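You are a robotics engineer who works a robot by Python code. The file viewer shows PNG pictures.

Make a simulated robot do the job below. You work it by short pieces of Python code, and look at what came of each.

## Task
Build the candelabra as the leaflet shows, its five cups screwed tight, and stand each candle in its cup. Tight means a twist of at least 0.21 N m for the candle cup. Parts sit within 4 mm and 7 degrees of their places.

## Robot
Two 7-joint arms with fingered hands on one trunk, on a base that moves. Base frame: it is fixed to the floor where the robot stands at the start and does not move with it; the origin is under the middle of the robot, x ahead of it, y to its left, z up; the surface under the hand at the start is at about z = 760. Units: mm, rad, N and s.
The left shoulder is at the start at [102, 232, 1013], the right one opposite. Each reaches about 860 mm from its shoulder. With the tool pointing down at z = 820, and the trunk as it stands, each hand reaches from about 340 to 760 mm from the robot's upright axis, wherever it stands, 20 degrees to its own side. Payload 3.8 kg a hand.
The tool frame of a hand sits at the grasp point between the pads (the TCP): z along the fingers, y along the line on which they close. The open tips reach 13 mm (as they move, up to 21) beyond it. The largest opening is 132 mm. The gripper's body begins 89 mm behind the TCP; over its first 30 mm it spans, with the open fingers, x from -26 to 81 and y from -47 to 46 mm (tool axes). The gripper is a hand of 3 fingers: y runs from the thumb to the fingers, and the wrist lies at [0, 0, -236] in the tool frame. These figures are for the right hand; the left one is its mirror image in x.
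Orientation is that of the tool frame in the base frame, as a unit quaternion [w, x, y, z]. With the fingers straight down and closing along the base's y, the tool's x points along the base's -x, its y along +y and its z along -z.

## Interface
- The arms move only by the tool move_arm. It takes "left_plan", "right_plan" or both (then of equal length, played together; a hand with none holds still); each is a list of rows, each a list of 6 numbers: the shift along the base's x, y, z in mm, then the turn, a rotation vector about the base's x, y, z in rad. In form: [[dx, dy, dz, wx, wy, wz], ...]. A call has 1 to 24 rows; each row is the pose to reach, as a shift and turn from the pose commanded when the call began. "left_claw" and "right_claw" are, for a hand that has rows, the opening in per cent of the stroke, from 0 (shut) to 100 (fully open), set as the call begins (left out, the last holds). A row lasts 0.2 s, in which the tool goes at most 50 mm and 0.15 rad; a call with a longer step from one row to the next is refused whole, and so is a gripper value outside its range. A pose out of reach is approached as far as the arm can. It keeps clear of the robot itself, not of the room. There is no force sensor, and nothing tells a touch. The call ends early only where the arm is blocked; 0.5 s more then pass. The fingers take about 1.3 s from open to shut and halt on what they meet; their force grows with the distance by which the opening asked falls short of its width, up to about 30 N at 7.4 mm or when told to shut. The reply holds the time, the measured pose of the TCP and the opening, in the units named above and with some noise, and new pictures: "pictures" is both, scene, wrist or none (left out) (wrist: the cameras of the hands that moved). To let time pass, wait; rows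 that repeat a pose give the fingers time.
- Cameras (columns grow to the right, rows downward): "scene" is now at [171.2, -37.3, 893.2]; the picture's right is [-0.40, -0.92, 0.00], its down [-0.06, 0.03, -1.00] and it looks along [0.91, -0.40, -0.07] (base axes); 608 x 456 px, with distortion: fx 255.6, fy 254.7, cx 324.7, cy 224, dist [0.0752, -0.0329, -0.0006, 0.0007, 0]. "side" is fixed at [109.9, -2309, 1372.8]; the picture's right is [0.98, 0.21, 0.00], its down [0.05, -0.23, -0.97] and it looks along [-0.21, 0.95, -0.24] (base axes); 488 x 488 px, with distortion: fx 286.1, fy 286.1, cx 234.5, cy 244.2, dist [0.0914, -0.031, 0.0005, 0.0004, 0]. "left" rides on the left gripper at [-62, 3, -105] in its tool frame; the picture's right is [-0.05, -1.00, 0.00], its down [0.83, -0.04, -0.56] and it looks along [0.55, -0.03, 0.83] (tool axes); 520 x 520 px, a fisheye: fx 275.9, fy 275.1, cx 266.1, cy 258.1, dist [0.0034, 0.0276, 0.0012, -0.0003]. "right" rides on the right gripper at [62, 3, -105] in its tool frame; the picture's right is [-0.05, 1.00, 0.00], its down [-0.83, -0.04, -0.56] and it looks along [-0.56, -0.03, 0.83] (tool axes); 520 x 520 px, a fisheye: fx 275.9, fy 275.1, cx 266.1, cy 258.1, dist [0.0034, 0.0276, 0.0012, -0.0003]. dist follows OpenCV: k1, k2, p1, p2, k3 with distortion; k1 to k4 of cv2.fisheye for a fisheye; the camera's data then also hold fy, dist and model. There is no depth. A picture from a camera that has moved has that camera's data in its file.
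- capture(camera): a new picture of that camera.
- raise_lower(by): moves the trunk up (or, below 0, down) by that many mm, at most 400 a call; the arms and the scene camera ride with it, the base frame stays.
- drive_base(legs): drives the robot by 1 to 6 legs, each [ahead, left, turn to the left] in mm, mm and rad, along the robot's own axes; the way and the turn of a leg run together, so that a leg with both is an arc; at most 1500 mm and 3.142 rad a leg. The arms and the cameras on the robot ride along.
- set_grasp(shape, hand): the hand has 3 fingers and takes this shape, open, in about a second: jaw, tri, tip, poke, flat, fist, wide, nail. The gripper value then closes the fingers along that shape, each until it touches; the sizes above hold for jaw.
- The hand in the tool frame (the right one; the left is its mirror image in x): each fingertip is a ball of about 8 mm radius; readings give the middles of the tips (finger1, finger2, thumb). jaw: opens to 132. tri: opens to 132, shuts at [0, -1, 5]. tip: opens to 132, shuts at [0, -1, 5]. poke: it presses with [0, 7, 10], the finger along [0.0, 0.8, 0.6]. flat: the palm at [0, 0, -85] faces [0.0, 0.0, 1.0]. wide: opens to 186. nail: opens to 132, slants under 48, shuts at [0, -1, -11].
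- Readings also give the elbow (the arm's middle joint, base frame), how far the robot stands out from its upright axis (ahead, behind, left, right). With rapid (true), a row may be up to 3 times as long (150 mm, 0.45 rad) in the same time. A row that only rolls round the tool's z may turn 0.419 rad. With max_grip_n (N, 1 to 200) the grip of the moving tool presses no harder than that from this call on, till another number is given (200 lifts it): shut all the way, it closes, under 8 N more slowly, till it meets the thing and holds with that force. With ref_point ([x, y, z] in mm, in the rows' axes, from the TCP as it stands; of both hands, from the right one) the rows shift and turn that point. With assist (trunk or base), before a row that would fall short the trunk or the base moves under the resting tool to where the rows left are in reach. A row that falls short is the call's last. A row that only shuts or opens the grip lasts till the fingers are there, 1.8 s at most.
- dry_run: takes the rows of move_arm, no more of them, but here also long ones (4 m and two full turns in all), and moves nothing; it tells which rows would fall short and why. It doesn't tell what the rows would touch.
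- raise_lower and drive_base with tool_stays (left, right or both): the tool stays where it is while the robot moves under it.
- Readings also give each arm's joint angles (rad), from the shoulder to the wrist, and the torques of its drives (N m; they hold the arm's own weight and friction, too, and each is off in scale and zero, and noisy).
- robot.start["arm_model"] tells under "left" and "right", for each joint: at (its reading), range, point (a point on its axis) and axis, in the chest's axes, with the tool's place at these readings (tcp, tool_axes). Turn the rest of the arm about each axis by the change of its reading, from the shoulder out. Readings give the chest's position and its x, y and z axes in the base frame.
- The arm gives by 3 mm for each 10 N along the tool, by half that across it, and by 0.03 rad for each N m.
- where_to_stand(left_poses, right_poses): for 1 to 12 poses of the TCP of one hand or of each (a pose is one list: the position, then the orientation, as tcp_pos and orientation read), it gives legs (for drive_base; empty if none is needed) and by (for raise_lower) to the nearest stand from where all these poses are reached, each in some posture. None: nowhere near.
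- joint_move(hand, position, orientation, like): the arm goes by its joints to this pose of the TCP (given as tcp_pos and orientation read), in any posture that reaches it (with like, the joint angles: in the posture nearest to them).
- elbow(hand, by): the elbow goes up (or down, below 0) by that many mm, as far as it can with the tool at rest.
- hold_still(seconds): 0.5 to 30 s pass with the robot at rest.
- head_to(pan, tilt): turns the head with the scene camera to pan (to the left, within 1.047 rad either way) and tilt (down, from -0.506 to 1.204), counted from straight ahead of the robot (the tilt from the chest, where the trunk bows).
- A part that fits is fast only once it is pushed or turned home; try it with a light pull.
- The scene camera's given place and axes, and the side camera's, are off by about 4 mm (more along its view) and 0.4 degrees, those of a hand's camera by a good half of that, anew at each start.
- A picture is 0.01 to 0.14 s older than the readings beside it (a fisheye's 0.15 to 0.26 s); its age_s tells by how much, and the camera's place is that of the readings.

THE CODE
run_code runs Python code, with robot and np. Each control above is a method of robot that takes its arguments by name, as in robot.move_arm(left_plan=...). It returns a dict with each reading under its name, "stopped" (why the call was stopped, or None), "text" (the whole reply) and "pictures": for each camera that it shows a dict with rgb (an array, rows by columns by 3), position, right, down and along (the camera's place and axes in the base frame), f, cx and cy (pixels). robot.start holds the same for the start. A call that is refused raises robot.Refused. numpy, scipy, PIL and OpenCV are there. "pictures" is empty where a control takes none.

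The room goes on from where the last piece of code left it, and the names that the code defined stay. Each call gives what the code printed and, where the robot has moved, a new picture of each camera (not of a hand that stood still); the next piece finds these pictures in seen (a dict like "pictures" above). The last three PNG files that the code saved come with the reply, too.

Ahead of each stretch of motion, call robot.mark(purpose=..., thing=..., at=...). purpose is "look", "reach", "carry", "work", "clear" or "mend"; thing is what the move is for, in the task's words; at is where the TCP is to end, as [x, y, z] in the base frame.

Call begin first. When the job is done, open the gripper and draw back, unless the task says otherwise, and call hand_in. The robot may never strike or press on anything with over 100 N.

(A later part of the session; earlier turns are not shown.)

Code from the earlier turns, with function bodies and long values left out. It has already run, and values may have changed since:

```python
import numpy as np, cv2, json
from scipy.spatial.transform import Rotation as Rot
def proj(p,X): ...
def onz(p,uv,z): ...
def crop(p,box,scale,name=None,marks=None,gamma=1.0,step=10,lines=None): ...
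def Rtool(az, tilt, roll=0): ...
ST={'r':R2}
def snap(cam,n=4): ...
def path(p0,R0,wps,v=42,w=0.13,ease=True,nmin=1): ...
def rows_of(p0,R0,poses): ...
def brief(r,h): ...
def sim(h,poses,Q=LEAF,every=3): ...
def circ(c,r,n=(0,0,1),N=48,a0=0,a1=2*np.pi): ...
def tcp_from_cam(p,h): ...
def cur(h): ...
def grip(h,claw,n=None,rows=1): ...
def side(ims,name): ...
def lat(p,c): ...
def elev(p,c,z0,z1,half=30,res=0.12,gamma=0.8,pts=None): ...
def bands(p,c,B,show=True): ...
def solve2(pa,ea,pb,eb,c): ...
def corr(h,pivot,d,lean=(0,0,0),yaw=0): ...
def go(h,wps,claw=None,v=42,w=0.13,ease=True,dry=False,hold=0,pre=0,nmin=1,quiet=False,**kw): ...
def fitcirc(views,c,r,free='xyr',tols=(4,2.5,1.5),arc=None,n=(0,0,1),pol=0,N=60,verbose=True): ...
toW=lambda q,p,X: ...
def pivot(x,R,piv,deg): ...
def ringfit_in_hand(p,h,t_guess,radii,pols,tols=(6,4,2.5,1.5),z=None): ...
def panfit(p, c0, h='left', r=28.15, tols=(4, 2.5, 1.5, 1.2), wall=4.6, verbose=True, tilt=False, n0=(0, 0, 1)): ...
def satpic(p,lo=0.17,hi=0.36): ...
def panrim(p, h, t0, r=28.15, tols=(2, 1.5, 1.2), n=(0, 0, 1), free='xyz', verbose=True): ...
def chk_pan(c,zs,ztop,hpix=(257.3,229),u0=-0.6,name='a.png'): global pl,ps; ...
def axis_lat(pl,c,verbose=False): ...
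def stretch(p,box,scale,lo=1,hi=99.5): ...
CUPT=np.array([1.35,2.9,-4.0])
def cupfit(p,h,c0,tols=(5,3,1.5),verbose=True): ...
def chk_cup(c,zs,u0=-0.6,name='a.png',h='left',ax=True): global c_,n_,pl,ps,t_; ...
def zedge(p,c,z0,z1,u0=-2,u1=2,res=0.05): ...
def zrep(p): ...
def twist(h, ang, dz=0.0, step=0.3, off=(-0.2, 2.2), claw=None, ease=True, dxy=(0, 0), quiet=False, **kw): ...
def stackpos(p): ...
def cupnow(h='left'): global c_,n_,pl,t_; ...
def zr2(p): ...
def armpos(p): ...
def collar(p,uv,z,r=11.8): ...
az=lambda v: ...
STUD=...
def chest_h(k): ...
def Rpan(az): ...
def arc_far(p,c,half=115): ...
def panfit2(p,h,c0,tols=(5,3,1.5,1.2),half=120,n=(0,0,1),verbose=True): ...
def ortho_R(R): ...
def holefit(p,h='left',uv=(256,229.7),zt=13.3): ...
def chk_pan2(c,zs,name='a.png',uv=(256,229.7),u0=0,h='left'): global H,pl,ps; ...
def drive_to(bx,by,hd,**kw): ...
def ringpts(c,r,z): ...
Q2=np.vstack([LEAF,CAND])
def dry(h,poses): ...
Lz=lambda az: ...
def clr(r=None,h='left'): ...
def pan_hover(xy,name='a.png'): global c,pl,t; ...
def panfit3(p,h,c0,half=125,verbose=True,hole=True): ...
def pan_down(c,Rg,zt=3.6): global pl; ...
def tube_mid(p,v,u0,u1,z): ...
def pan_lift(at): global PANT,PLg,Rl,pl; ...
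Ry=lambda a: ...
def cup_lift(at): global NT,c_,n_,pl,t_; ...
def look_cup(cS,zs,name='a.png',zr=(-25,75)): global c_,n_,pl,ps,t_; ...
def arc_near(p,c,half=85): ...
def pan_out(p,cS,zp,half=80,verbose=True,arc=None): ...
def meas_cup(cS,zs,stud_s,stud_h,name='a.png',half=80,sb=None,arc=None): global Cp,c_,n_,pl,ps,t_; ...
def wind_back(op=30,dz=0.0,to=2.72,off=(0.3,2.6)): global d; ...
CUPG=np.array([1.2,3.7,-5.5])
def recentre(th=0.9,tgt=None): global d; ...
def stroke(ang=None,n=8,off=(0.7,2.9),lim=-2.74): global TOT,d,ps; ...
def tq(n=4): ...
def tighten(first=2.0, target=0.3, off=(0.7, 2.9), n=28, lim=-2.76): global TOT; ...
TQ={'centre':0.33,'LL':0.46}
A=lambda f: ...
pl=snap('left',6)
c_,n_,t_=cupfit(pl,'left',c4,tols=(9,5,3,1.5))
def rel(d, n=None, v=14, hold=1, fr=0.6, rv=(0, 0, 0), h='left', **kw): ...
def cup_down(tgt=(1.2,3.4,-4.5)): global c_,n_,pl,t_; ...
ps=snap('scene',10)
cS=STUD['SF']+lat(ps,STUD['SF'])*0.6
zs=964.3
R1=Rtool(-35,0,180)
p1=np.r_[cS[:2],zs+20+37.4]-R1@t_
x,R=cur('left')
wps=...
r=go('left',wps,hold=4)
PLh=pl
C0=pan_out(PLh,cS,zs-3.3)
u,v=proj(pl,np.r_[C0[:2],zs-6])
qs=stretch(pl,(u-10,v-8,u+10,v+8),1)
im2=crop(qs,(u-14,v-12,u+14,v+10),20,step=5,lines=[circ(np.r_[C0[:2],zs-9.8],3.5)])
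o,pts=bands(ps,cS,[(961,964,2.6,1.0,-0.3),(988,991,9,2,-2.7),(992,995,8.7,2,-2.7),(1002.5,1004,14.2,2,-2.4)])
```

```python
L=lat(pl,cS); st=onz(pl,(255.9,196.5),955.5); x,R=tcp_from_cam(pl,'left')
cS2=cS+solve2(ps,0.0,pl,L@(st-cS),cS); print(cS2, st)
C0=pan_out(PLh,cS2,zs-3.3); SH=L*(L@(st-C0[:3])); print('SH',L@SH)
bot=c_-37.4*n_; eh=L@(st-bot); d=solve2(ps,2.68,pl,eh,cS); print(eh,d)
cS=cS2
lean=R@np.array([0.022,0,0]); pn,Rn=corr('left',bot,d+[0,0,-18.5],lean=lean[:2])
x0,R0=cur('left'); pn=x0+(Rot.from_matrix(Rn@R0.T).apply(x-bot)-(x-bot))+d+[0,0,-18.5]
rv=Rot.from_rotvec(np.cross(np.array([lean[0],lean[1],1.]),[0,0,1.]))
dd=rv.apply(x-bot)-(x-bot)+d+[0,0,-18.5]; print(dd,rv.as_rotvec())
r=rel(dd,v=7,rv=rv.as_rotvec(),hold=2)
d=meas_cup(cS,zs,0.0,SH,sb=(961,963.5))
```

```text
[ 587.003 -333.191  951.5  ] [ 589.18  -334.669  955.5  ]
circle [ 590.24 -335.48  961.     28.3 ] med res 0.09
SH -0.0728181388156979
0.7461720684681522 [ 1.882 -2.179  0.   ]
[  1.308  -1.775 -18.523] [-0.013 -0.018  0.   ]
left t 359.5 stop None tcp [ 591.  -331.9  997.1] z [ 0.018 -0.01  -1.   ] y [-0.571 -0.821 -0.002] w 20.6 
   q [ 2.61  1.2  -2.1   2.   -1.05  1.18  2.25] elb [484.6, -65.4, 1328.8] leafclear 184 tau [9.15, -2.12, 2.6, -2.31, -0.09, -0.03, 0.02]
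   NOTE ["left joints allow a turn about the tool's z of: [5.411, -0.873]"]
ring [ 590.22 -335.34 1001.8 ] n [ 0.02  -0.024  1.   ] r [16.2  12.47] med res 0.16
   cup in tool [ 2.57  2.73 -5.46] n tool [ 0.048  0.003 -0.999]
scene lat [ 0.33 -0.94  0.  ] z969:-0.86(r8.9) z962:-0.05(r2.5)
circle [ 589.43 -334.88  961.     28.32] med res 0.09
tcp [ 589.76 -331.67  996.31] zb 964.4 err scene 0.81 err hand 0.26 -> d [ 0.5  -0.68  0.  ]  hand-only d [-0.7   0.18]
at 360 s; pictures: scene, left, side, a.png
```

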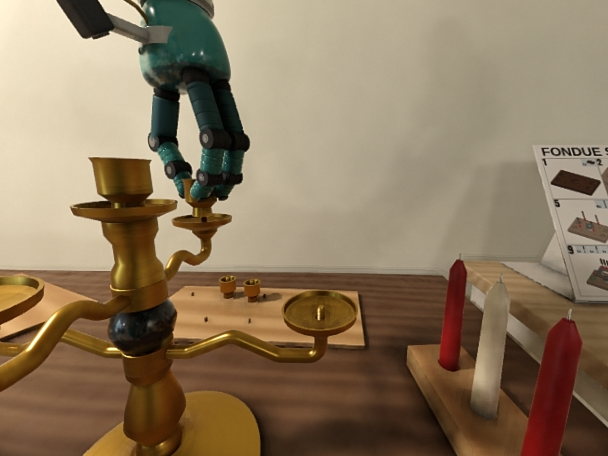

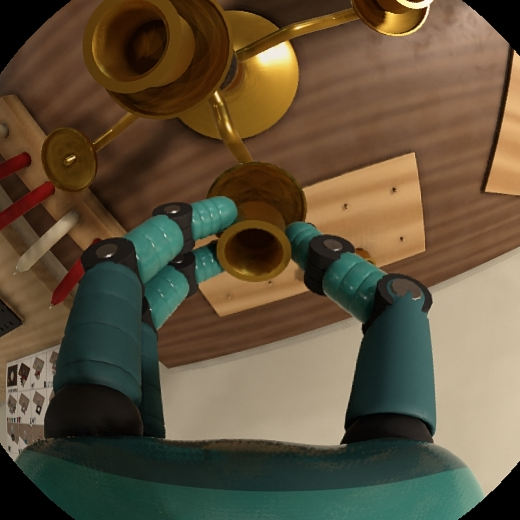

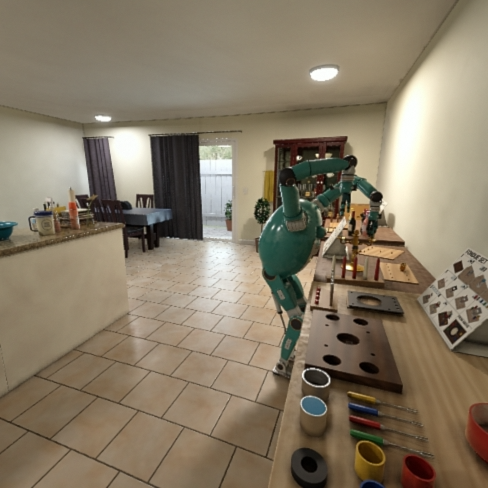

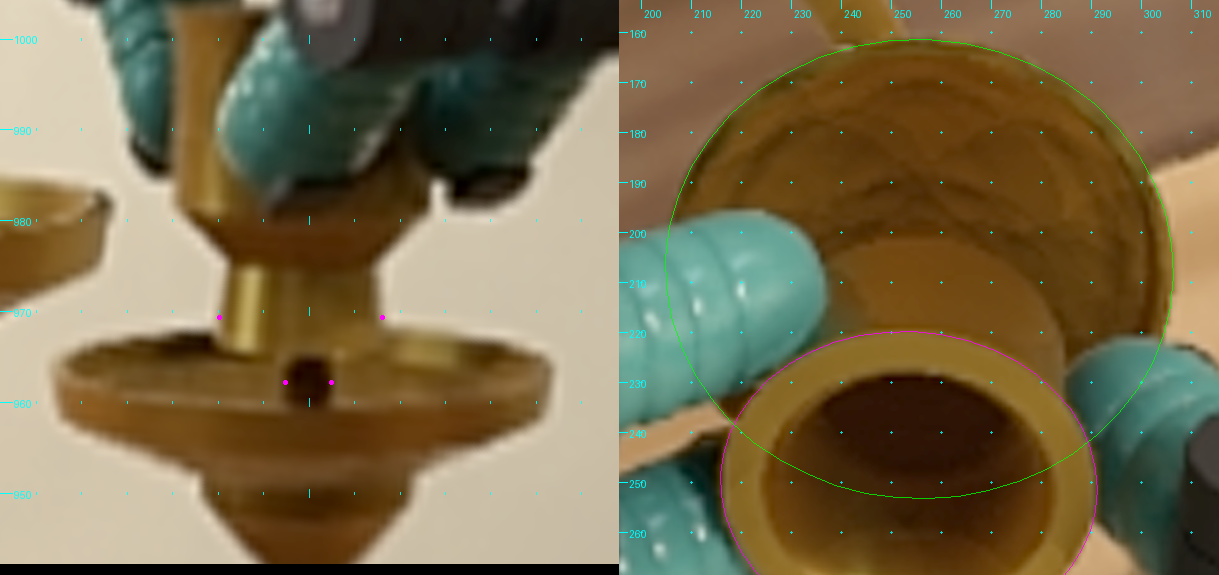

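```python
r=robot.move_arm(left_plan=[[0.5,-0.7,0,0,0,0],[0.5,-0.7,-1,0,0,0],[0.5,-0.7,-3,0,0,0],[0.5,-0.7,-5,0,0,0],[0.5,-0.7,-6.8,0,0,0]]); ST['r']=r; brief(r,'left')
d=meas_cup(cS,zs,0.0,SH)
```

```text
left t 361.0 stop None tcp [ 591.8 -331.9  991.4] z [ 0.016 -0.009 -1.   ] y [-0.567 -0.824 -0.002] w 20.5 
   q [ 2.6   1.19 -2.11  1.99 -1.06  1.17  2.26] elb [483.7, -71.4, 1327.5] leafclear 183 tau [9.25, -1.07, 2.46, -2.68, -0.43, -0.1, -0.03]
   NOTE ["left joints allow a turn about the tool's z of: [5.411, -0.873]"]
ring [ 592.19 -335.67  996.55] n [ 0.046 -0.037  0.998] r [16.2  12.47] med res 0.13
   cup in tool [ 2.83  2.77 -5.39] n tool [ 0.077  0.002 -0.997]
scene lat [ 0.33 -0.94  0.  ] z964:1.09(r7.8)
circle [ 590.8  -334.34  961.     28.58] med res 0.12
tcp [ 591.54 -331.83  991.11] zb 959.1 err scene -1.09 err hand -0.2 -> d [-0.82  0.87  0.  ]  hand-only d [-0.79  0.84]
at 361 s; pictures: scene, left, side, a.png
```

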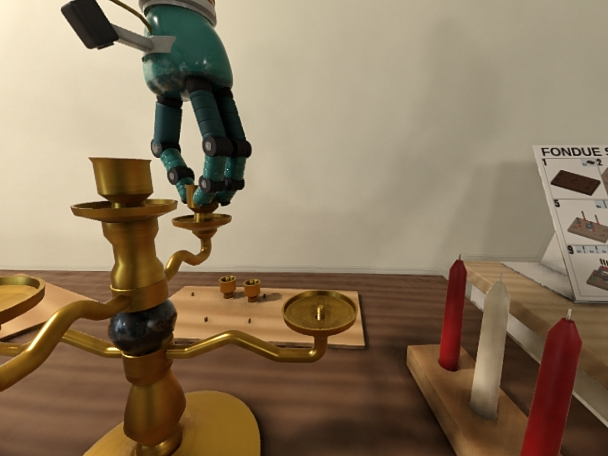

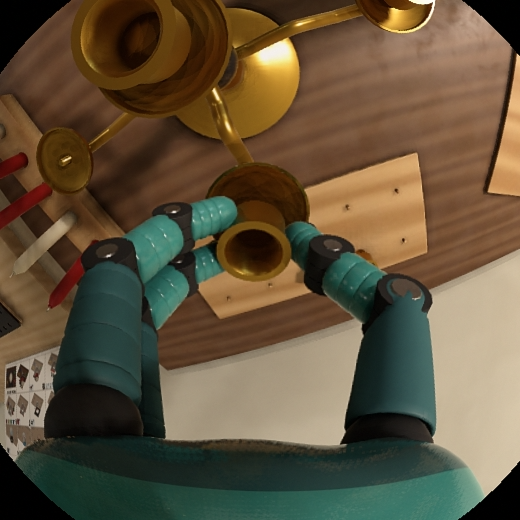

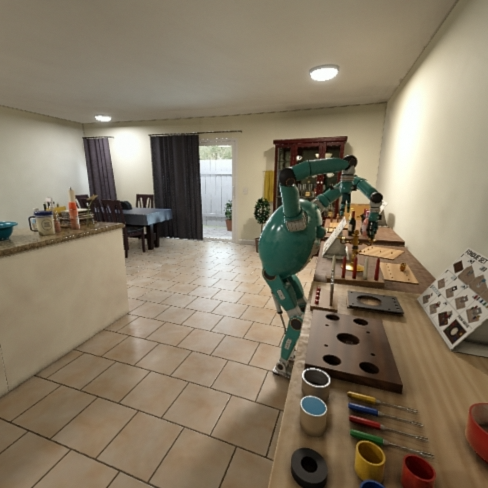

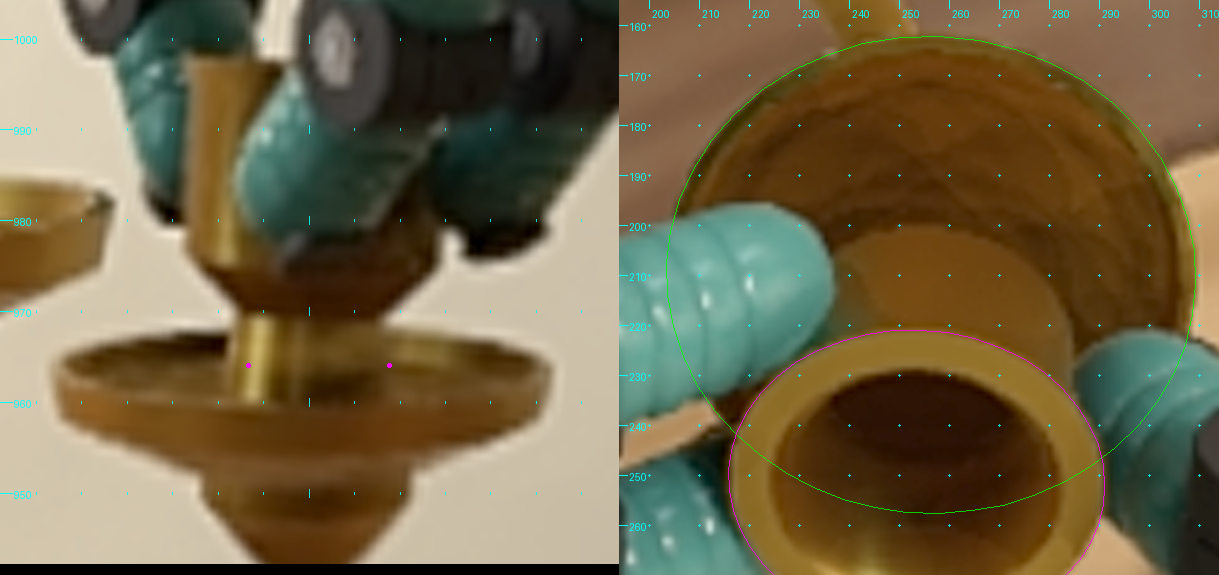

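```python
r=robot.move_arm(left_plan=[[-0.6,0.45,-0.3,0,0,0],[-1.1,0.85,-1.0,0,0,0],[-1.1,0.85,-1.8,0,0,0]]); ST['r']=r; brief(r,'left')
d=meas_cup(cS,zs,0.0,SH)
```

```text
left t 362.0 stop None tcp [ 589.6 -330.9  990.8] z [ 0.016 -0.009 -1.   ] y [-0.571 -0.821 -0.002] w 21.1 
   q [ 2.6   1.2  -2.11  2.   -1.07  1.17  2.26] elb [485.9, -62.8, 1325.7] leafclear 183 tau [8.5, -1.35, 1.85, -1.67, -0.13, 0.54, -0.03]
   NOTE ["left joints allow a turn about the tool's z of: [5.411, -0.873]"]
ring [ 590.26 -334.26  994.94] n [ 0.015 -0.009  1.   ] r [16.2  12.47] med res 0.13
   cup in tool [ 2.43  2.73 -5.46] n tool [ 0.037 -0.004 -0.999]
scene lat [ 0.33 -0.94  0.  ] z963:0.62(r7.7)
circle [ 590.03 -334.06  961.     28.36] med res 0.13
tcp [ 589.92 -330.67  989.45] zb 957.5 err scene -0.62 err hand -0.05 -> d [-0.54  0.47  0.  ]  hand-only d [-0.25  0.25]
at 362 s; pictures: scene, side, a.png
```

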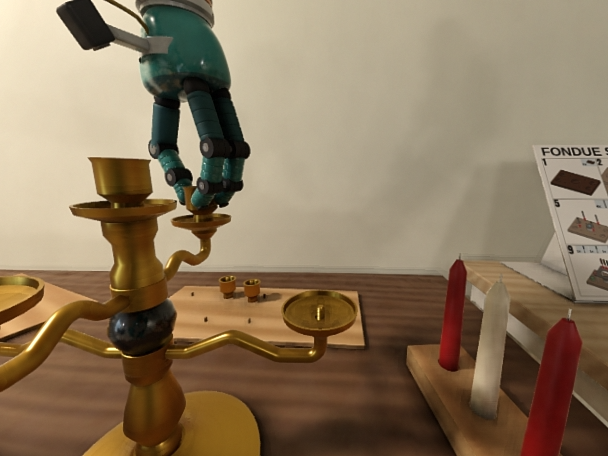

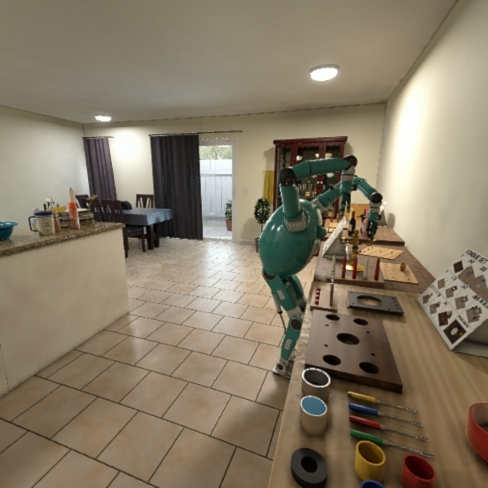

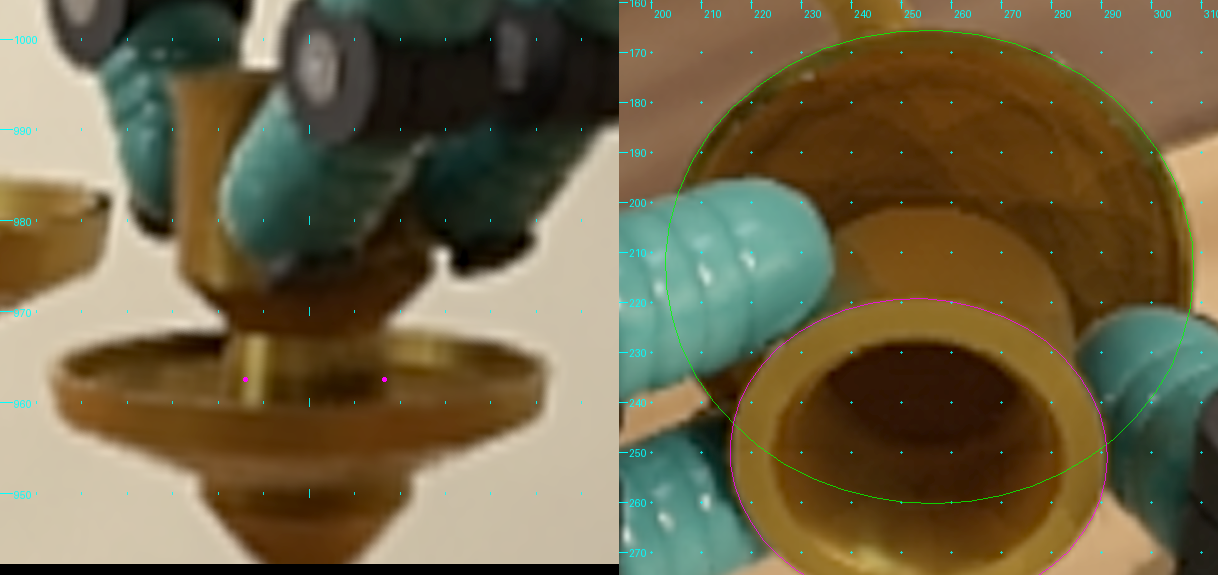

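```python
robot.mark(purpose='work',thing='candle cup',at=[590.,-331.,986.])
def view_cup(z0=-22,z1=45):
    global ps
    ps=snap('scene',8); side([elev(ps,cS,zs+z0,zs+z1,half=34,res=0.11),crop(pl,(190,150,320,290),4.3,gamma=0.7)],'a.png')
r=twist('left',5.0,dz=0.9,off=(1.7,2.0),step=0.3); TOT=5.0
d=cupnow(); view_cup()
```

```text
left t 366.3 stop None tcp [ 588.7 -334.6  991.4] z [ 0.019  0.011 -1.   ] y [ 0.628 -0.778  0.004] w 22.9 
   q [ 2.14  1.24 -1.52  2.   -1.26  1.48 -2.59] elb [519.1, -48.4, 1247.7] leafclear 140 tau [9.95, 0.28, 3.93, -1.5, -0.33, -0.25, -0.06]
   NOTE ["left joints allow a turn about the tool's z of: [0.349, -5.934]"]
ring [ 592.66 -334.96  994.62] n [0.007 0.007 1.   ] r [16.2  12.47] med res 0.13
   cup in tool [ 2.19  2.35 -5.45] n tool [ 0.027  0.002 -1.   ]
at 366 s; pictures: scene, left, side, a.png
```

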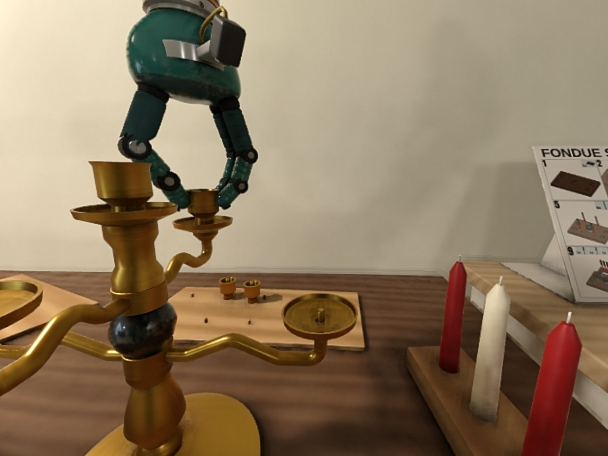

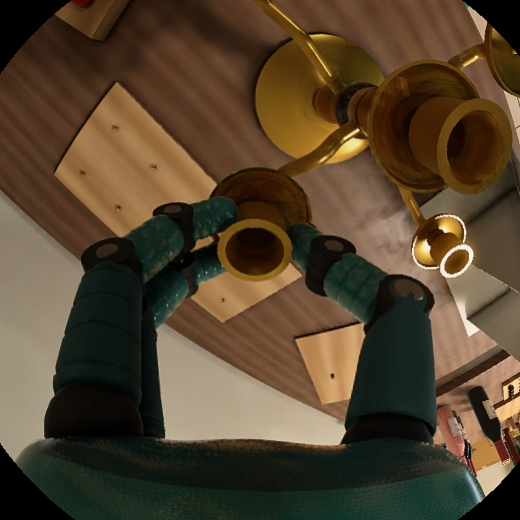

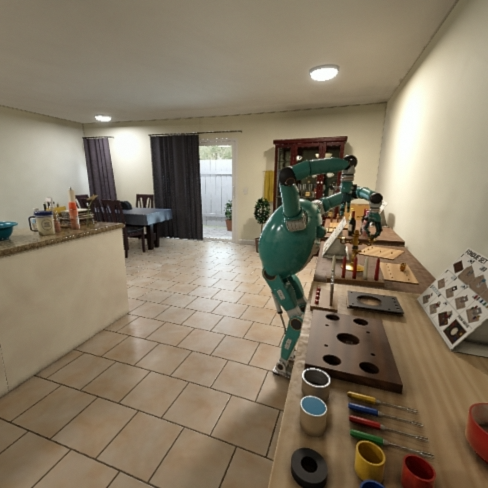

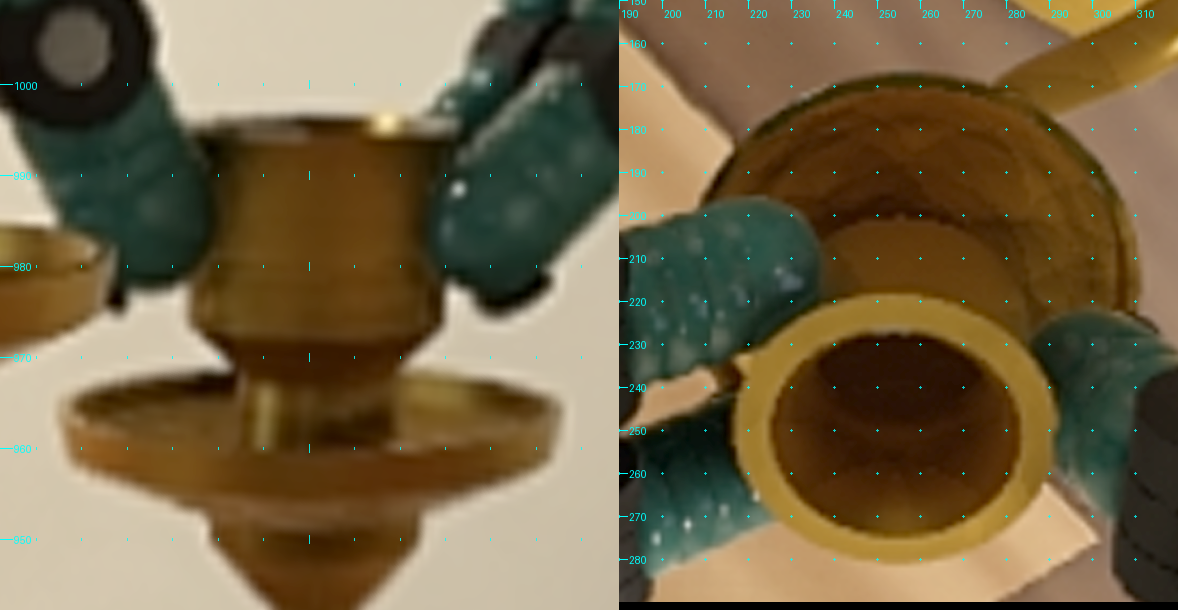

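```python
def arm_angles(p,sf=None,ll=(519,-190,942),verbose=True):
    Cf=fitcirc(p,(502,-318,766.3),77.5,free='xy',tols=(6,3,1.5),arc=(-150,-20),verbose=False)
    Cc=fitcirc(p,(502,-318,1018.3),12.47,free='xy',tols=(12,6,3,1.5),pol=1,verbose=False)
    CL=fitcirc(p,ll,12.47,free='xy',tols=(6,3,1.5),pol=1,verbose=False)
    print('foot',Cf.round(1),'centre',Cc.round(1),'LL',CL.round(1))
    return Cf[:3],Cc[:3],CL[:3]
pl=snap('left',8)
Cf,Cc,CL=arm_angles(pl)
crop(pl,(240,0,520,300),3,'a.png',gamma=0.7,step=20,lines=[circ(Cf,77.5),circ(Cc,12.47),circ(CL,12.47)])
for C in (Cf,Cc):
    print('LL dir',np.degrees(np.arctan2(*(CL-C)[[1,0]])).round(1),np.linalg.norm((CL-C)[:2]).round(1),'SF dir',np.degrees(np.arctan2(*(c_-C)[[1,0]])).round(1),np.linalg.norm((c_-C)[:2]).round(1))
```

```text
foot [ 503.9 -319.9  766.3   77.5] centre [ 503.1 -318.7 1018.3   12.5] LL [ 519.6 -189.4  942.    12.5]
LL dir 83.2 131.5 SF dir -9.6 90.0
LL dir 82.7 130.4 SF dir -10.3 91.0
at 366 s; pictures: a.png
```

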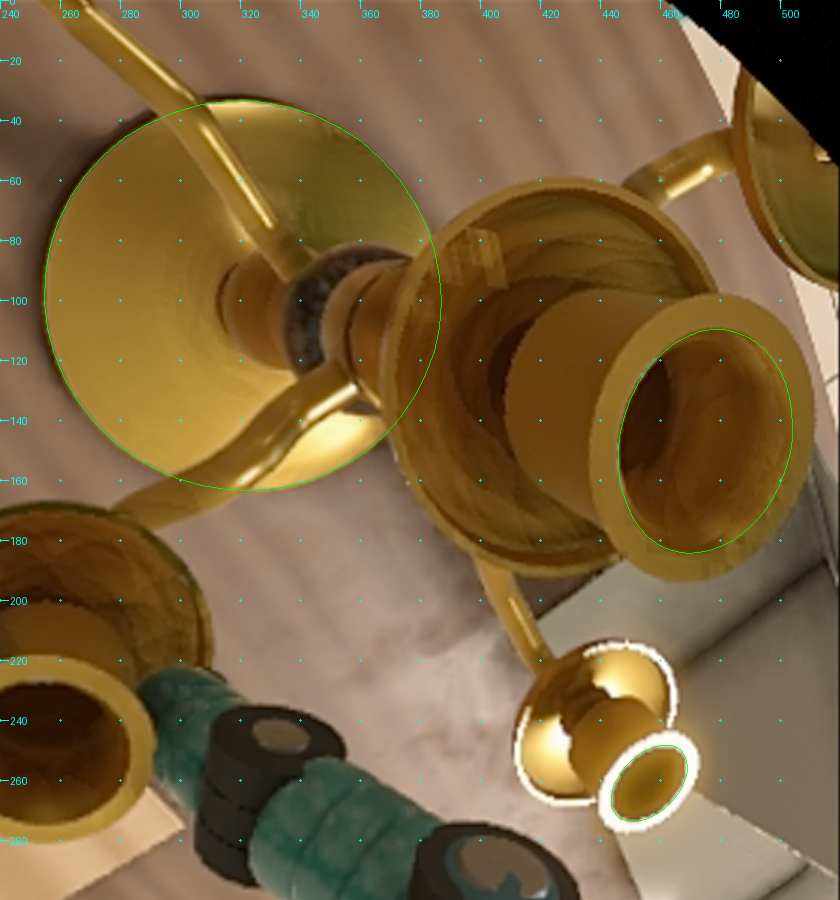

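```python
def wind_back2(op=30,dz=0.0,to=2.70,off=(0.7,2.9),dxy=(0,0),ang=None):
    global d
    r=grip('left',op); x,R=cur('left'); o=np.array([off[0],off[1],0.])
    ang=ang or min(to-r['left_joint angles'][6],5.45); n=int(np.ceil(ang/0.39+0.8)); st=np.ones(n); st[0]=st[-1]=0.6; u=np.cumsum(st)/st.sum()
    tl=Rot.from_rotvec(np.cross(R[:,2],[0,0,-1.])).as_rotvec(); poses=[]
    for a in u:
        Rk=Rot.from_rotvec([0,0,ang*a]).as_matrix()@Rot.from_rotvec(tl*a).as_matrix()@R
        poses.append((x+R@o-Rk@o+np.array([dxy[0],dxy[1],-dz])*a,Rk))
    r=robot.move_arm(left_plan=rows_of(x,R,poses)); ST['r']=r; brief(r,'left')
    d=cupnow(); print('d',d.round(2))
wind_back2(dz=-0.5,dxy=(0.8,0))
recentre(th=1.2)
if np.linalg.norm((t_-CUPG)[:2])<1.5:
    r=stroke(ang=5.4); view_cup()
```

```text
left t 367.4 stop None tcp [ 589.4 -334.2  989.8] z [ 0.014  0.009 -1.   ] y [ 0.628 -0.778  0.002] w 40.2 
   q [ 2.14  1.24 -1.52  2.   -1.26  1.48 -2.59] elb [517.6, -42.7, 1247.8] leafclear 140 tau [9.76, 0.49, 3.0, -0.86, -0.2, 0.01, 0.0]
   NOTE ["left joints allow a turn about the tool's z of: [0.349, -5.934]"]
   tips [[-11.9, 27.1, 4.8], [12.5, 27.1, 4.9], [-0.7, -27.7, 4.2]]
left t 370.9 stop None tcp [ 592.  -334.9  990.8] z [ 0.008  0.001 -1.   ] y [-0.31  -0.951 -0.003] w 40.3 
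   q [ 2.61  1.17 -2.13  1.98 -1.04  1.16  2.53] elb [482.5, -75.5, 1330.4] leafclear 185 tau [9.01, -1.49, 1.85, -1.49, -0.26, -0.05, -0.04]
   NOTE ["left joints allow a turn about the tool's z of: [5.585, -0.698]"]
ring [ 591.75 -336.3   994.7 ] n [ 0.018 -0.001  1.   ] r [16.2  12.47] med res 0.13
   cup in tool [ 0.63  2.36 -5.83] n tool [ 0.024 -0.006 -1.   ]
d [ 0.52  0.5  -1.17]
ring [ 591.26 -335.7   995.83] n [ 0.018 -0.006  1.   ] r [16.2  12.47] med res 0.15
   cup in tool [ 0.5   3.41 -4.85] n tool [ 0.025 -0.005 -1.   ]
left t 373.2 stop None tcp [ 591.8 -332.   990.2] z [ 0.006  0.001 -1.   ] y [-0.314 -0.949 -0.003] w 23.7 
   q [ 2.61  1.18 -2.13  1.98 -1.04  1.16  2.53] elb [481.4, -72.0, 1331.7] leafclear 185 tau [9.04, -1.14, 1.75, -1.94, -0.31, 0.63, -0.03]
   NOTE ["left joints allow a turn about the tool's z of: [5.585, -0.698]"]
   tips [[-12.2, 20.5, 4.5], [12.0, 18.7, 4.6], [0.0, -19.9, 3.9]]
left t 377.3 stop None tcp [ 589.1 -332.2  989.5] z [ 0.002  0.001 -1.   ] y [ 0.536 -0.844  0.001] w 22.9 
   q [ 2.17  1.26 -1.52  2.   -1.24  1.48 -2.72] elb [517.5, -42.6, 1246.4] leafclear 135 tau [9.04, 0.4, 3.07, -0.27, 0.35, 0.18, 0.01]
   NOTE ["left joints allow a turn about the tool's z of: [0.349, -6.109]"]
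ring [ 591.26 -335.17  994.37] n [0.005 0.006 1.   ] r [16.2  12.47] med res 0.12
   cup in tool [ 0.65  3.18 -4.86] n tool [ 0.011 -0.002 -1.   ]
TOT 10.4 J7 torque 0.01
at 377 s; pictures: scene, left, side, a.png
```

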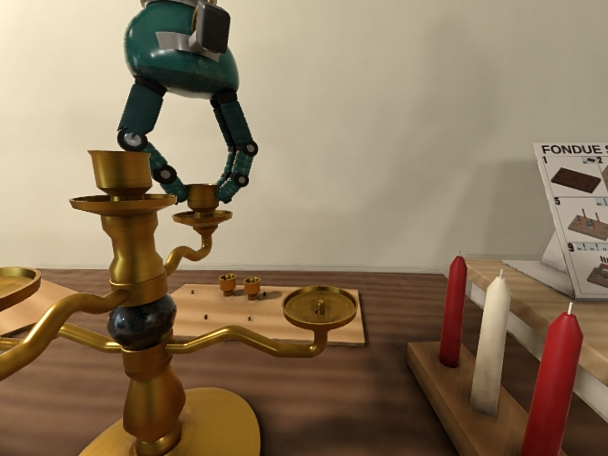

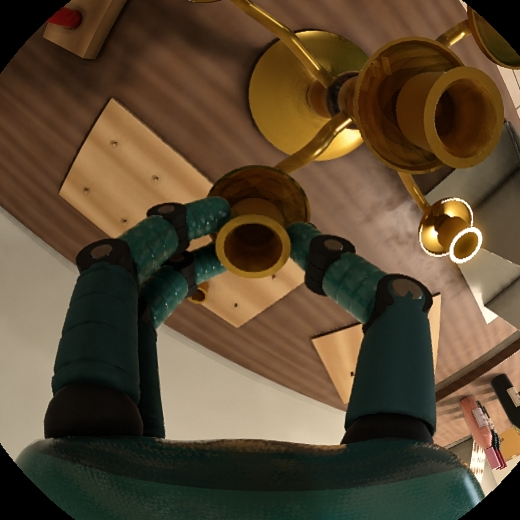

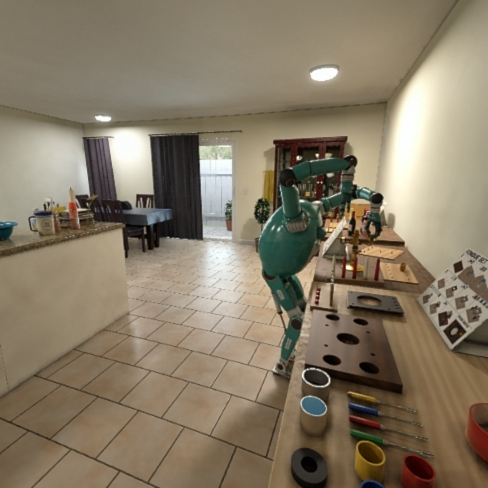

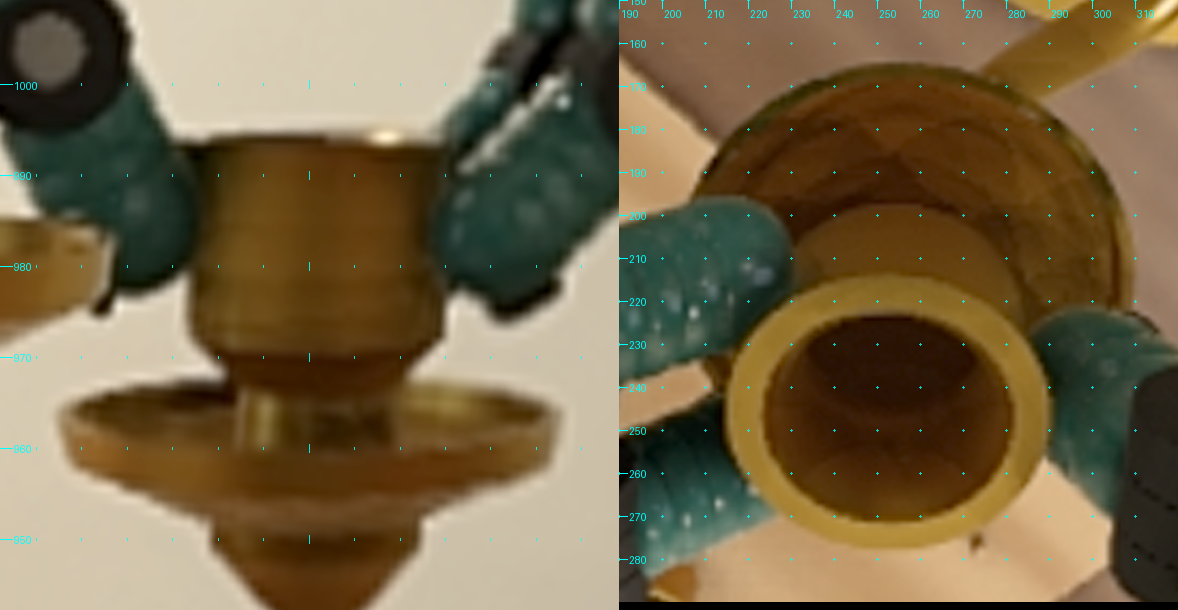

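```python
wind_back2(dz=0.5,ang=5.4)
recentre(th=1.4)
if np.linalg.norm((t_-CUPG)[:2])<1.6:
    r=stroke(ang=5.4); view_cup()
```

```text
left t 378.4 stop None tcp [ 588.7 -332.1  988.6] z [ 0.003  0.005 -1.   ] y [ 0.541 -0.841 -0.003] w 39.9 
   q [ 2.17  1.26 -1.52  2.   -1.24  1.48 -2.72] elb [515.1, -43.9, 1242.2] leafclear 135 tau [9.85, 0.08, 3.01, -1.13, -0.21, 0.01, -0.01]
   NOTE ["left joints allow a turn about the tool's z of: [0.349, -6.109]"]
   tips [[-12.0, 27.0, 5.4], [12.1, 27.8, 5.5], [0.3, -28.1, 3.9]]
left t 381.8 stop None tcp [ 591.5 -331.6  989.1] z [ 0.002  0.002 -1.   ] y [-0.308 -0.951 -0.002] w 39.9 
   q [ 2.6   1.18 -2.12  1.98 -1.04  1.17  2.53] elb [484.2, -70.1, 1330.5] leafclear 184 tau [9.26, -1.25, 2.18, -1.7, -0.26, 0.0, -0.06]
   NOTE ["left joints allow a turn about the tool's z of: [5.585, -0.698]"]
ring [ 590.38 -335.19  994.36] n [ 0.021 -0.007  1.   ] r [16.2  12.47] med res 0.13
   cup in tool [ 0.69  4.55 -5.33] n tool [ 0.023 -0.002 -1.   ]
d [-0.11 -1.6  -1.67]
left t 383.4 stop None tcp [ 591.3 -332.   989.1] z [ 0.002 -0.    -1.   ] y [-0.312 -0.95  -0.   ] w 22.2 
   q [ 2.6   1.18 -2.12  1.98 -1.04  1.17  2.53] elb [484.2, -70.1, 1330.5] leafclear 184 tau [8.86, -1.15, 1.73, -2.08, -0.48, 0.45, -0.02]
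   NOTE ["left joints allow a turn about the tool's z of: [5.585, -0.698]"]
   tips [[-12.0, 18.9, 5.2], [11.2, 20.0, 4.5], [-0.3, -18.8, 4.5]]
left t 387.6 stop None tcp [ 589.9 -332.8  989.7] z [-0.005  0.003 -1.   ] y [ 0.534 -0.846 -0.005] w 22.2 
   q [ 2.16  1.25 -1.54  1.99 -1.24  1.46 -2.73] elb [517.1, -43.3, 1245.4] leafclear 138 tau [10.21, 1.32, 2.67, -0.7, -0.26, 0.36, 0.01]
   NOTE ["left joints allow a turn about the tool's z of: [0.175, -6.109]"]
ring [ 591.83 -335.96  993.34] n [0.006 0.01  1.   ] r [16.2  12.47] med res 0.11
   cup in tool [ 1.06  2.99 -5.18] n tool [ 0.01  -0.007 -1.   ]
TOT 15.8 J7 torque 0.01
at 388 s; pictures: scene, side, a.png
```

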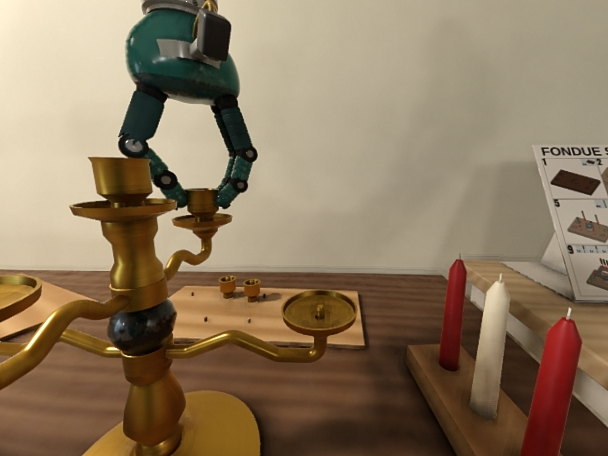

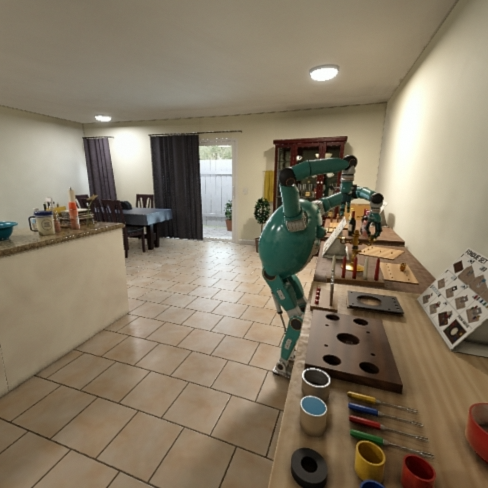

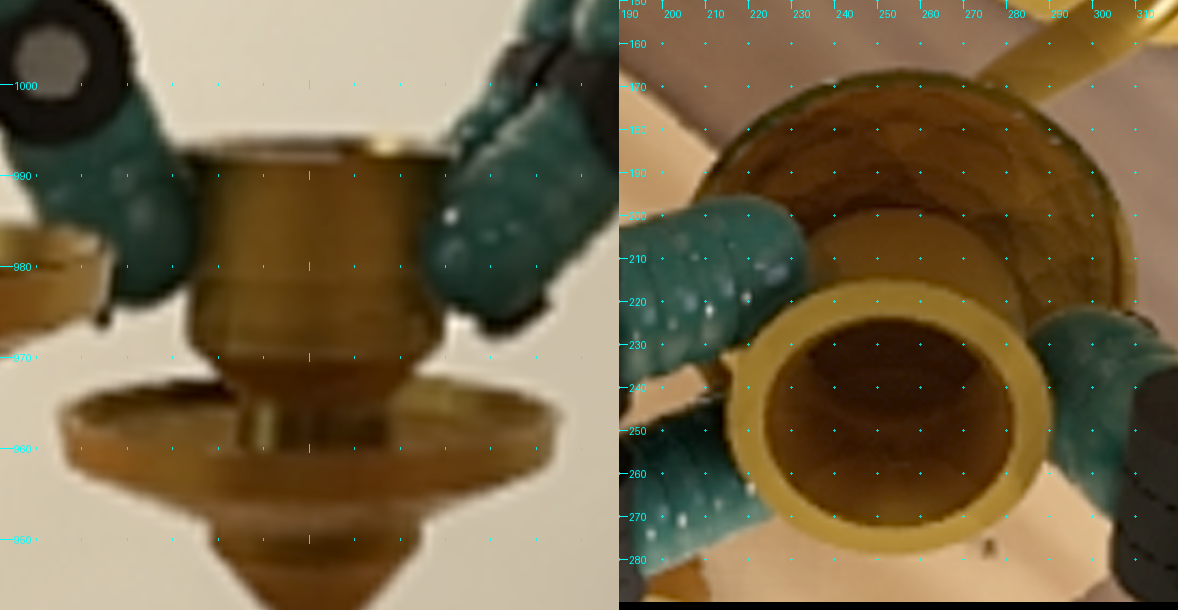

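```python
def tighten(first=2.0,target=0.29,off=(0.7,2.9),n=28,lim=-2.76,bias=(0,0),free_step=0.8):
    global TOT
    r=grip('left',0,n)
    if r['left_width']>24.5: r=grip('left',0,n)
    ang=first; b=np.array(bias,float)
    while True:
        ang=min(ang,r['left_joint angles'][6]-lim)
        if ang<0.12: print('wrist limit'); return False
        r=twist('left',ang,dz=0.155*ang,off=off,step=0.3,quiet=True,dxy=tuple(b)); b=b*0; TOT+=ang; T=-r['left_joint torques'][6]
        print('TOT %.1f J7 %.2f tau %s w %.1f'%(TOT,r['left_joint angles'][6],r['left_joint torques'],r['left_width']))
        if r['stopped']: return False
        if T>=target: return True
        ang=free_step if T<0.11 else float(np.clip((target+0.05-T)/0.25,0.25,free_step))
wind_back2(dz=0.3,ang=5.4)
recentre(th=1.4)
if np.linalg.norm((t_-CUPG)[:2])<1.6:
    ok=tighten(first=2.6,bias=(0.4,2.0)); print(ok); d=cupnow(); view_cup()
```

```text
left t 388.8 stop None tcp [ 590.4 -332.5  988.8] z [-0.005  0.003 -1.   ] y [ 0.536 -0.844 -0.005] w 38.8 
   q [ 2.16  1.25 -1.54  1.99 -1.24  1.47 -2.73] elb [517.1, -44.5, 1248.9] leafclear 139 tau [9.78, 0.31, 3.01, -1.02, -0.17, 0.02, 0.0]
   NOTE ["left joints allow a turn about the tool's z of: [0.175, -6.109]"]
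   tips [[-11.7, 26.6, 5.4], [11.6, 27.9, 4.5], [-0.5, -28.8, 4.7]]
left t 392.2 stop None tcp [ 592.  -331.2  988. ] z [-0.002 -0.002 -1.   ] y [-0.308 -0.951  0.002] w 39.1 
   q [ 2.6   1.19 -2.11  1.98 -1.04  1.18  2.53] elb [486.6, -68.2, 1323.9] leafclear 180 tau [9.18, -2.1, 2.21, -2.14, -0.11, 0.14, -0.02]
   NOTE ["left joints allow a turn about the tool's z of: [5.585, -0.698]"]
ring [ 591.61 -336.11  993.46] n [ 0.017 -0.006  1.   ] r [16.2  12.47] med res 0.14
   cup in tool [ 1.06  4.3  -6.1 ] n tool [ 0.018  0.003 -1.   ]
d [ 0.32 -1.47 -0.9 ]
left t 393.3 stop None tcp [ 591.8 -331.6  987.7] z [-0.002 -0.002 -1.   ] y [-0.312 -0.95   0.002] w 22.6 
   q [ 2.6   1.19 -2.11  1.98 -1.04  1.18  2.53] elb [486.0, -69.2, 1325.1] leafclear 180 tau [9.2, -1.53, 2.05, -1.97, -0.41, 0.17, 0.02]
   NOTE ["left joints allow a turn about the tool's z of: [5.585, -0.698]"]
   tips [[-12.2, 19.4, 5.1], [12.4, 19.0, 5.3], [0.1, -17.8, 4.1]]
TOT 18.4 J7 0.02 tau [10.18, 0.36, 2.88, -1.77, -0.6, -0.13, 0.0] w 22.1
TOT 19.2 J7 -0.74 tau [10.68, 0.2, 4.07, -2.61, -1.03, -0.47, -0.15] w 22.0
TOT 20.0 J7 -1.49 tau [10.97, -0.05, 3.75, -1.84, -0.75, -0.28, -0.18] w 21.1
TOT 20.6 J7 -2.11 tau [11.88, 0.58, 4.44, -0.31, 0.33, 0.45, -0.28] w 20.3
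TOT 20.9 J7 -2.36 tau [11.16, 1.03, 4.39, -0.25, 0.32, 0.46, -0.42] w 20.3
True
ring [ 591.17 -334.86  992.84] n [0.007 0.011 1.   ] r [16.2  12.47] med res 0.14
   cup in tool [-0.91  4.03 -5.96] n tool [ 0.011  0.007 -1.   ]
at 400 s; pictures: scene, left, side, a.png
```

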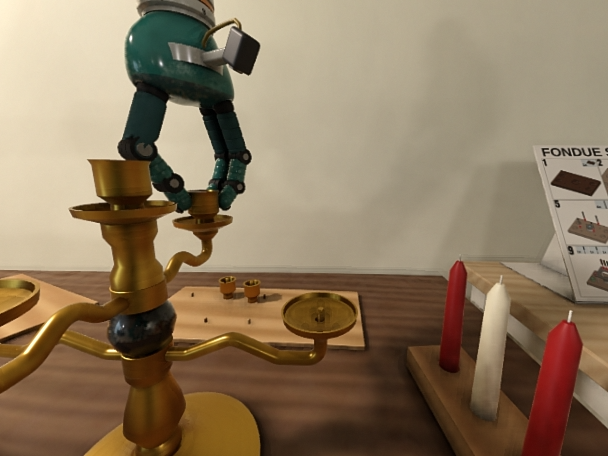

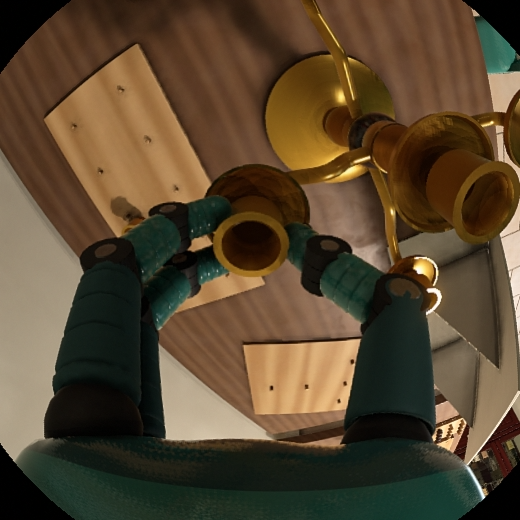

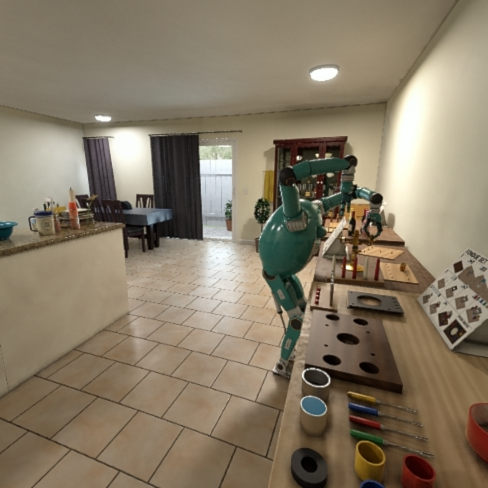

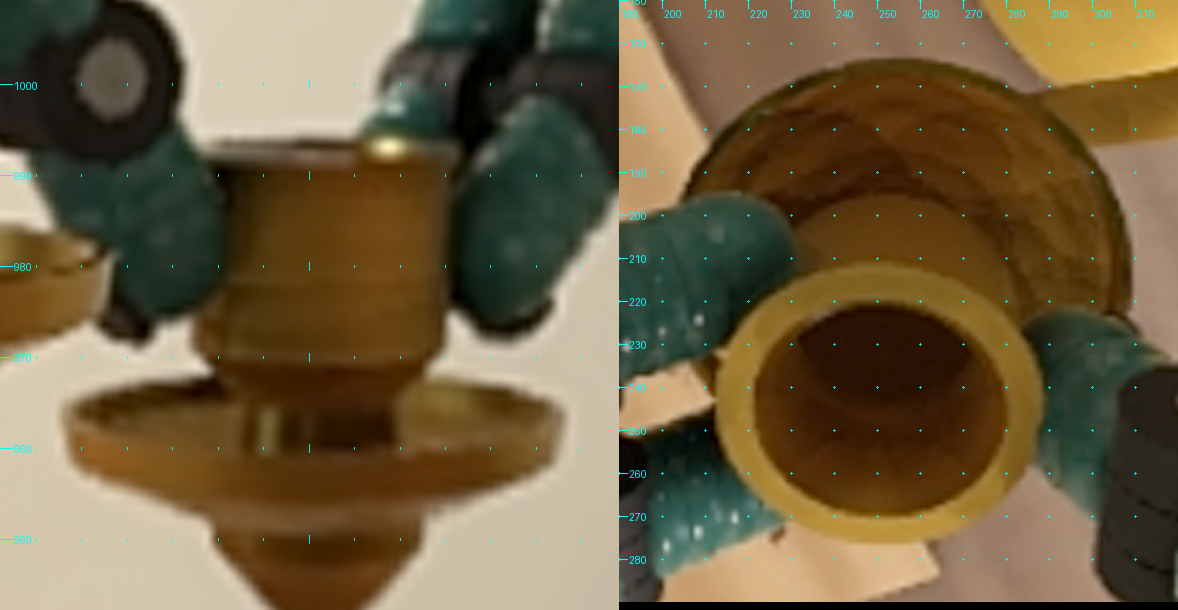

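```python
TQ['SF']=0.40
robot.mark(purpose='clear',thing='candle cup',at=[590.,-331.,1024.])
r=grip('left',33)
r=rel([0,0,36],v=16,hold=0,left_claw=35)
PL_b=snap('left',8)
x,R=cur('left'); az0=np.degrees(np.arctan2(R[1,0],R[0,0])); az0=az0-360 if az0>0 else az0; print(az0)
c3=np.array([782.,-342.,802.6]); Rg=Rtool(-130,0,180); pg=c3-Rg@CUPT
A=lambda f:Rtool(az0+(-130-az0)*f,0,180)
wps=[(np.array([640,-335,1026.]),A(0.22)),(np.array([705,-340,985.]),A(0.5)),(np.array([760,-342,915.]),A(0.78)),(pg+[0,0,44],Rg)]
ps_=go('left',wps,w=0.143,dry=True); sim('left',ps_,Q=Q2,every=4)
```

```text
left t 402.4 stop None tcp [ 589.2 -332.4  987.5] z [ 0.003 -0.005 -1.   ] y [ 0.795 -0.607  0.005] w 43.2 
   q [ 2.13  1.26 -1.51  2.   -1.25  1.47 -2.37] elb [518.7, -38.9, 1244.6] leafclear 137 tau [9.44, 0.22, 3.03, -1.07, -0.16, 0.08, -0.05]
   NOTE ["left joints allow a turn about the tool's z of: [0.698, -5.76]"]
   tips [[-12.5, 29.8, 4.6], [11.9, 29.6, 5.5], [-0.2, -30.7, 4.7]]
left t 403.5 stop None tcp [ 588.5 -330.7 1024.9] z [ 0.003 -0.005 -1.   ] y [ 0.793 -0.609  0.005] w 45.6 
   q [ 2.2   1.27 -1.5   1.97 -1.18  1.53 -2.39] elb [511.9, -42.0, 1259.8] leafclear 148 tau [9.99, 0.13, 3.19, -1.35, -0.1, 0.09, -0.05]
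   NOTE ["left joints allow a turn about the tool's z of: [0.524, -5.76]"]
-307.4426664373712
0 [ 594. -332. 1024.] [ 2.2   1.26 -1.51  1.94 -1.19  1.53 -2.33] elb [ 511.  -44. 1261.] clr 148 err 0.0 0.0
3 [ 626. -334. 1026.] [ 2.22  1.22 -1.56  1.81 -1.18  1.53 -2.01] elb [ 516.  -56. 1263.] clr 148 err 0.0 0.0
6 [ 658. -336. 1021.] [ 2.22  1.17 -1.61  1.68 -1.18  1.51 -1.68] elb [ 522.  -70. 1263.] clr 148 err 0.0 0.0
9 [ 690. -339.  998.] [ 2.2   1.11 -1.67  1.56 -1.19  1.47 -1.35] elb [ 531.  -87. 1255.] clr 143 err 0.0 0.0
12 [ 720. -341.  970.] [ 2.16  1.05 -1.73  1.43 -1.19  1.41 -1.01] elb [ 541. -104. 1243.] clr 137 err 0.0 0.0
15 [ 748. -342.  936.] [ 2.11  0.98 -1.78  1.29 -1.18  1.35 -0.68] elb [ 551. -123. 1226.] clr 128 err 0.0 0.0
18 [ 769. -342.  896.] [ 2.06  0.91 -1.83  1.17 -1.16  1.29 -0.33] elb [ 559. -142. 1204.] clr 118 err 0.0 0.0
21 [ 783. -343.  850.] [ 1.99  0.83 -1.87  1.06 -1.14  1.22  0.03] elb [ 565. -160. 1178.] clr 106 err 0.0 0.0
22 [ 785. -343.  843.] [ 1.98  0.82 -1.88  1.04 -1.13  1.21  0.08] elb [ 566. -163. 1173.] clr 104 err 0.0 0.0
23 rows every row is in reach
0 [ 594. -332. 1024.] [ 2.2   1.26 -1.51  1.94 -1.19  1.53 -2.33] elb [ 511.  -44. 1261.] clr 78 err 0.0 0.0
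4 [ 637. -335. 1026.] [ 2.22  1.21 -1.58  1.77 -1.18  1.53 -1.9 ] elb [ 517.  -60. 1264.] clr 108 err 0.0 0.0
8 [ 680. -338. 1007.] [ 2.21  1.13 -1.65  1.6  -1.19  1.48 -1.46] elb [ 528.  -81. 1258.] clr 101 err 0.0 0.0
12 [ 720. -341.  970.] [ 2.16  1.05 -1.73  1.43 -1.19  1.41 -1.01] elb [ 541. -104. 1243.] clr 94 err 0.0 0.0
16 [ 756. -342.  923.] [ 2.1   0.95 -1.8   1.25 -1.18  1.33 -0.56] elb [ 553. -130. 1219.] clr 98 err 0.0 0.0
20 [ 779. -343.  866.] [ 2.01  0.85 -1.86  1.1  -1.15  1.24 -0.09] elb [ 563. -154. 1187.] clr 110 err 0.0 0.0
22 [ 785. -343.  843.] [ 1.98  0.82 -1.88  1.04 -1.13  1.21  0.08] elb [ 566. -163. 1173.] clr 104 err 0.0 0.0
at 403 s; pictures: scene, left, side
```

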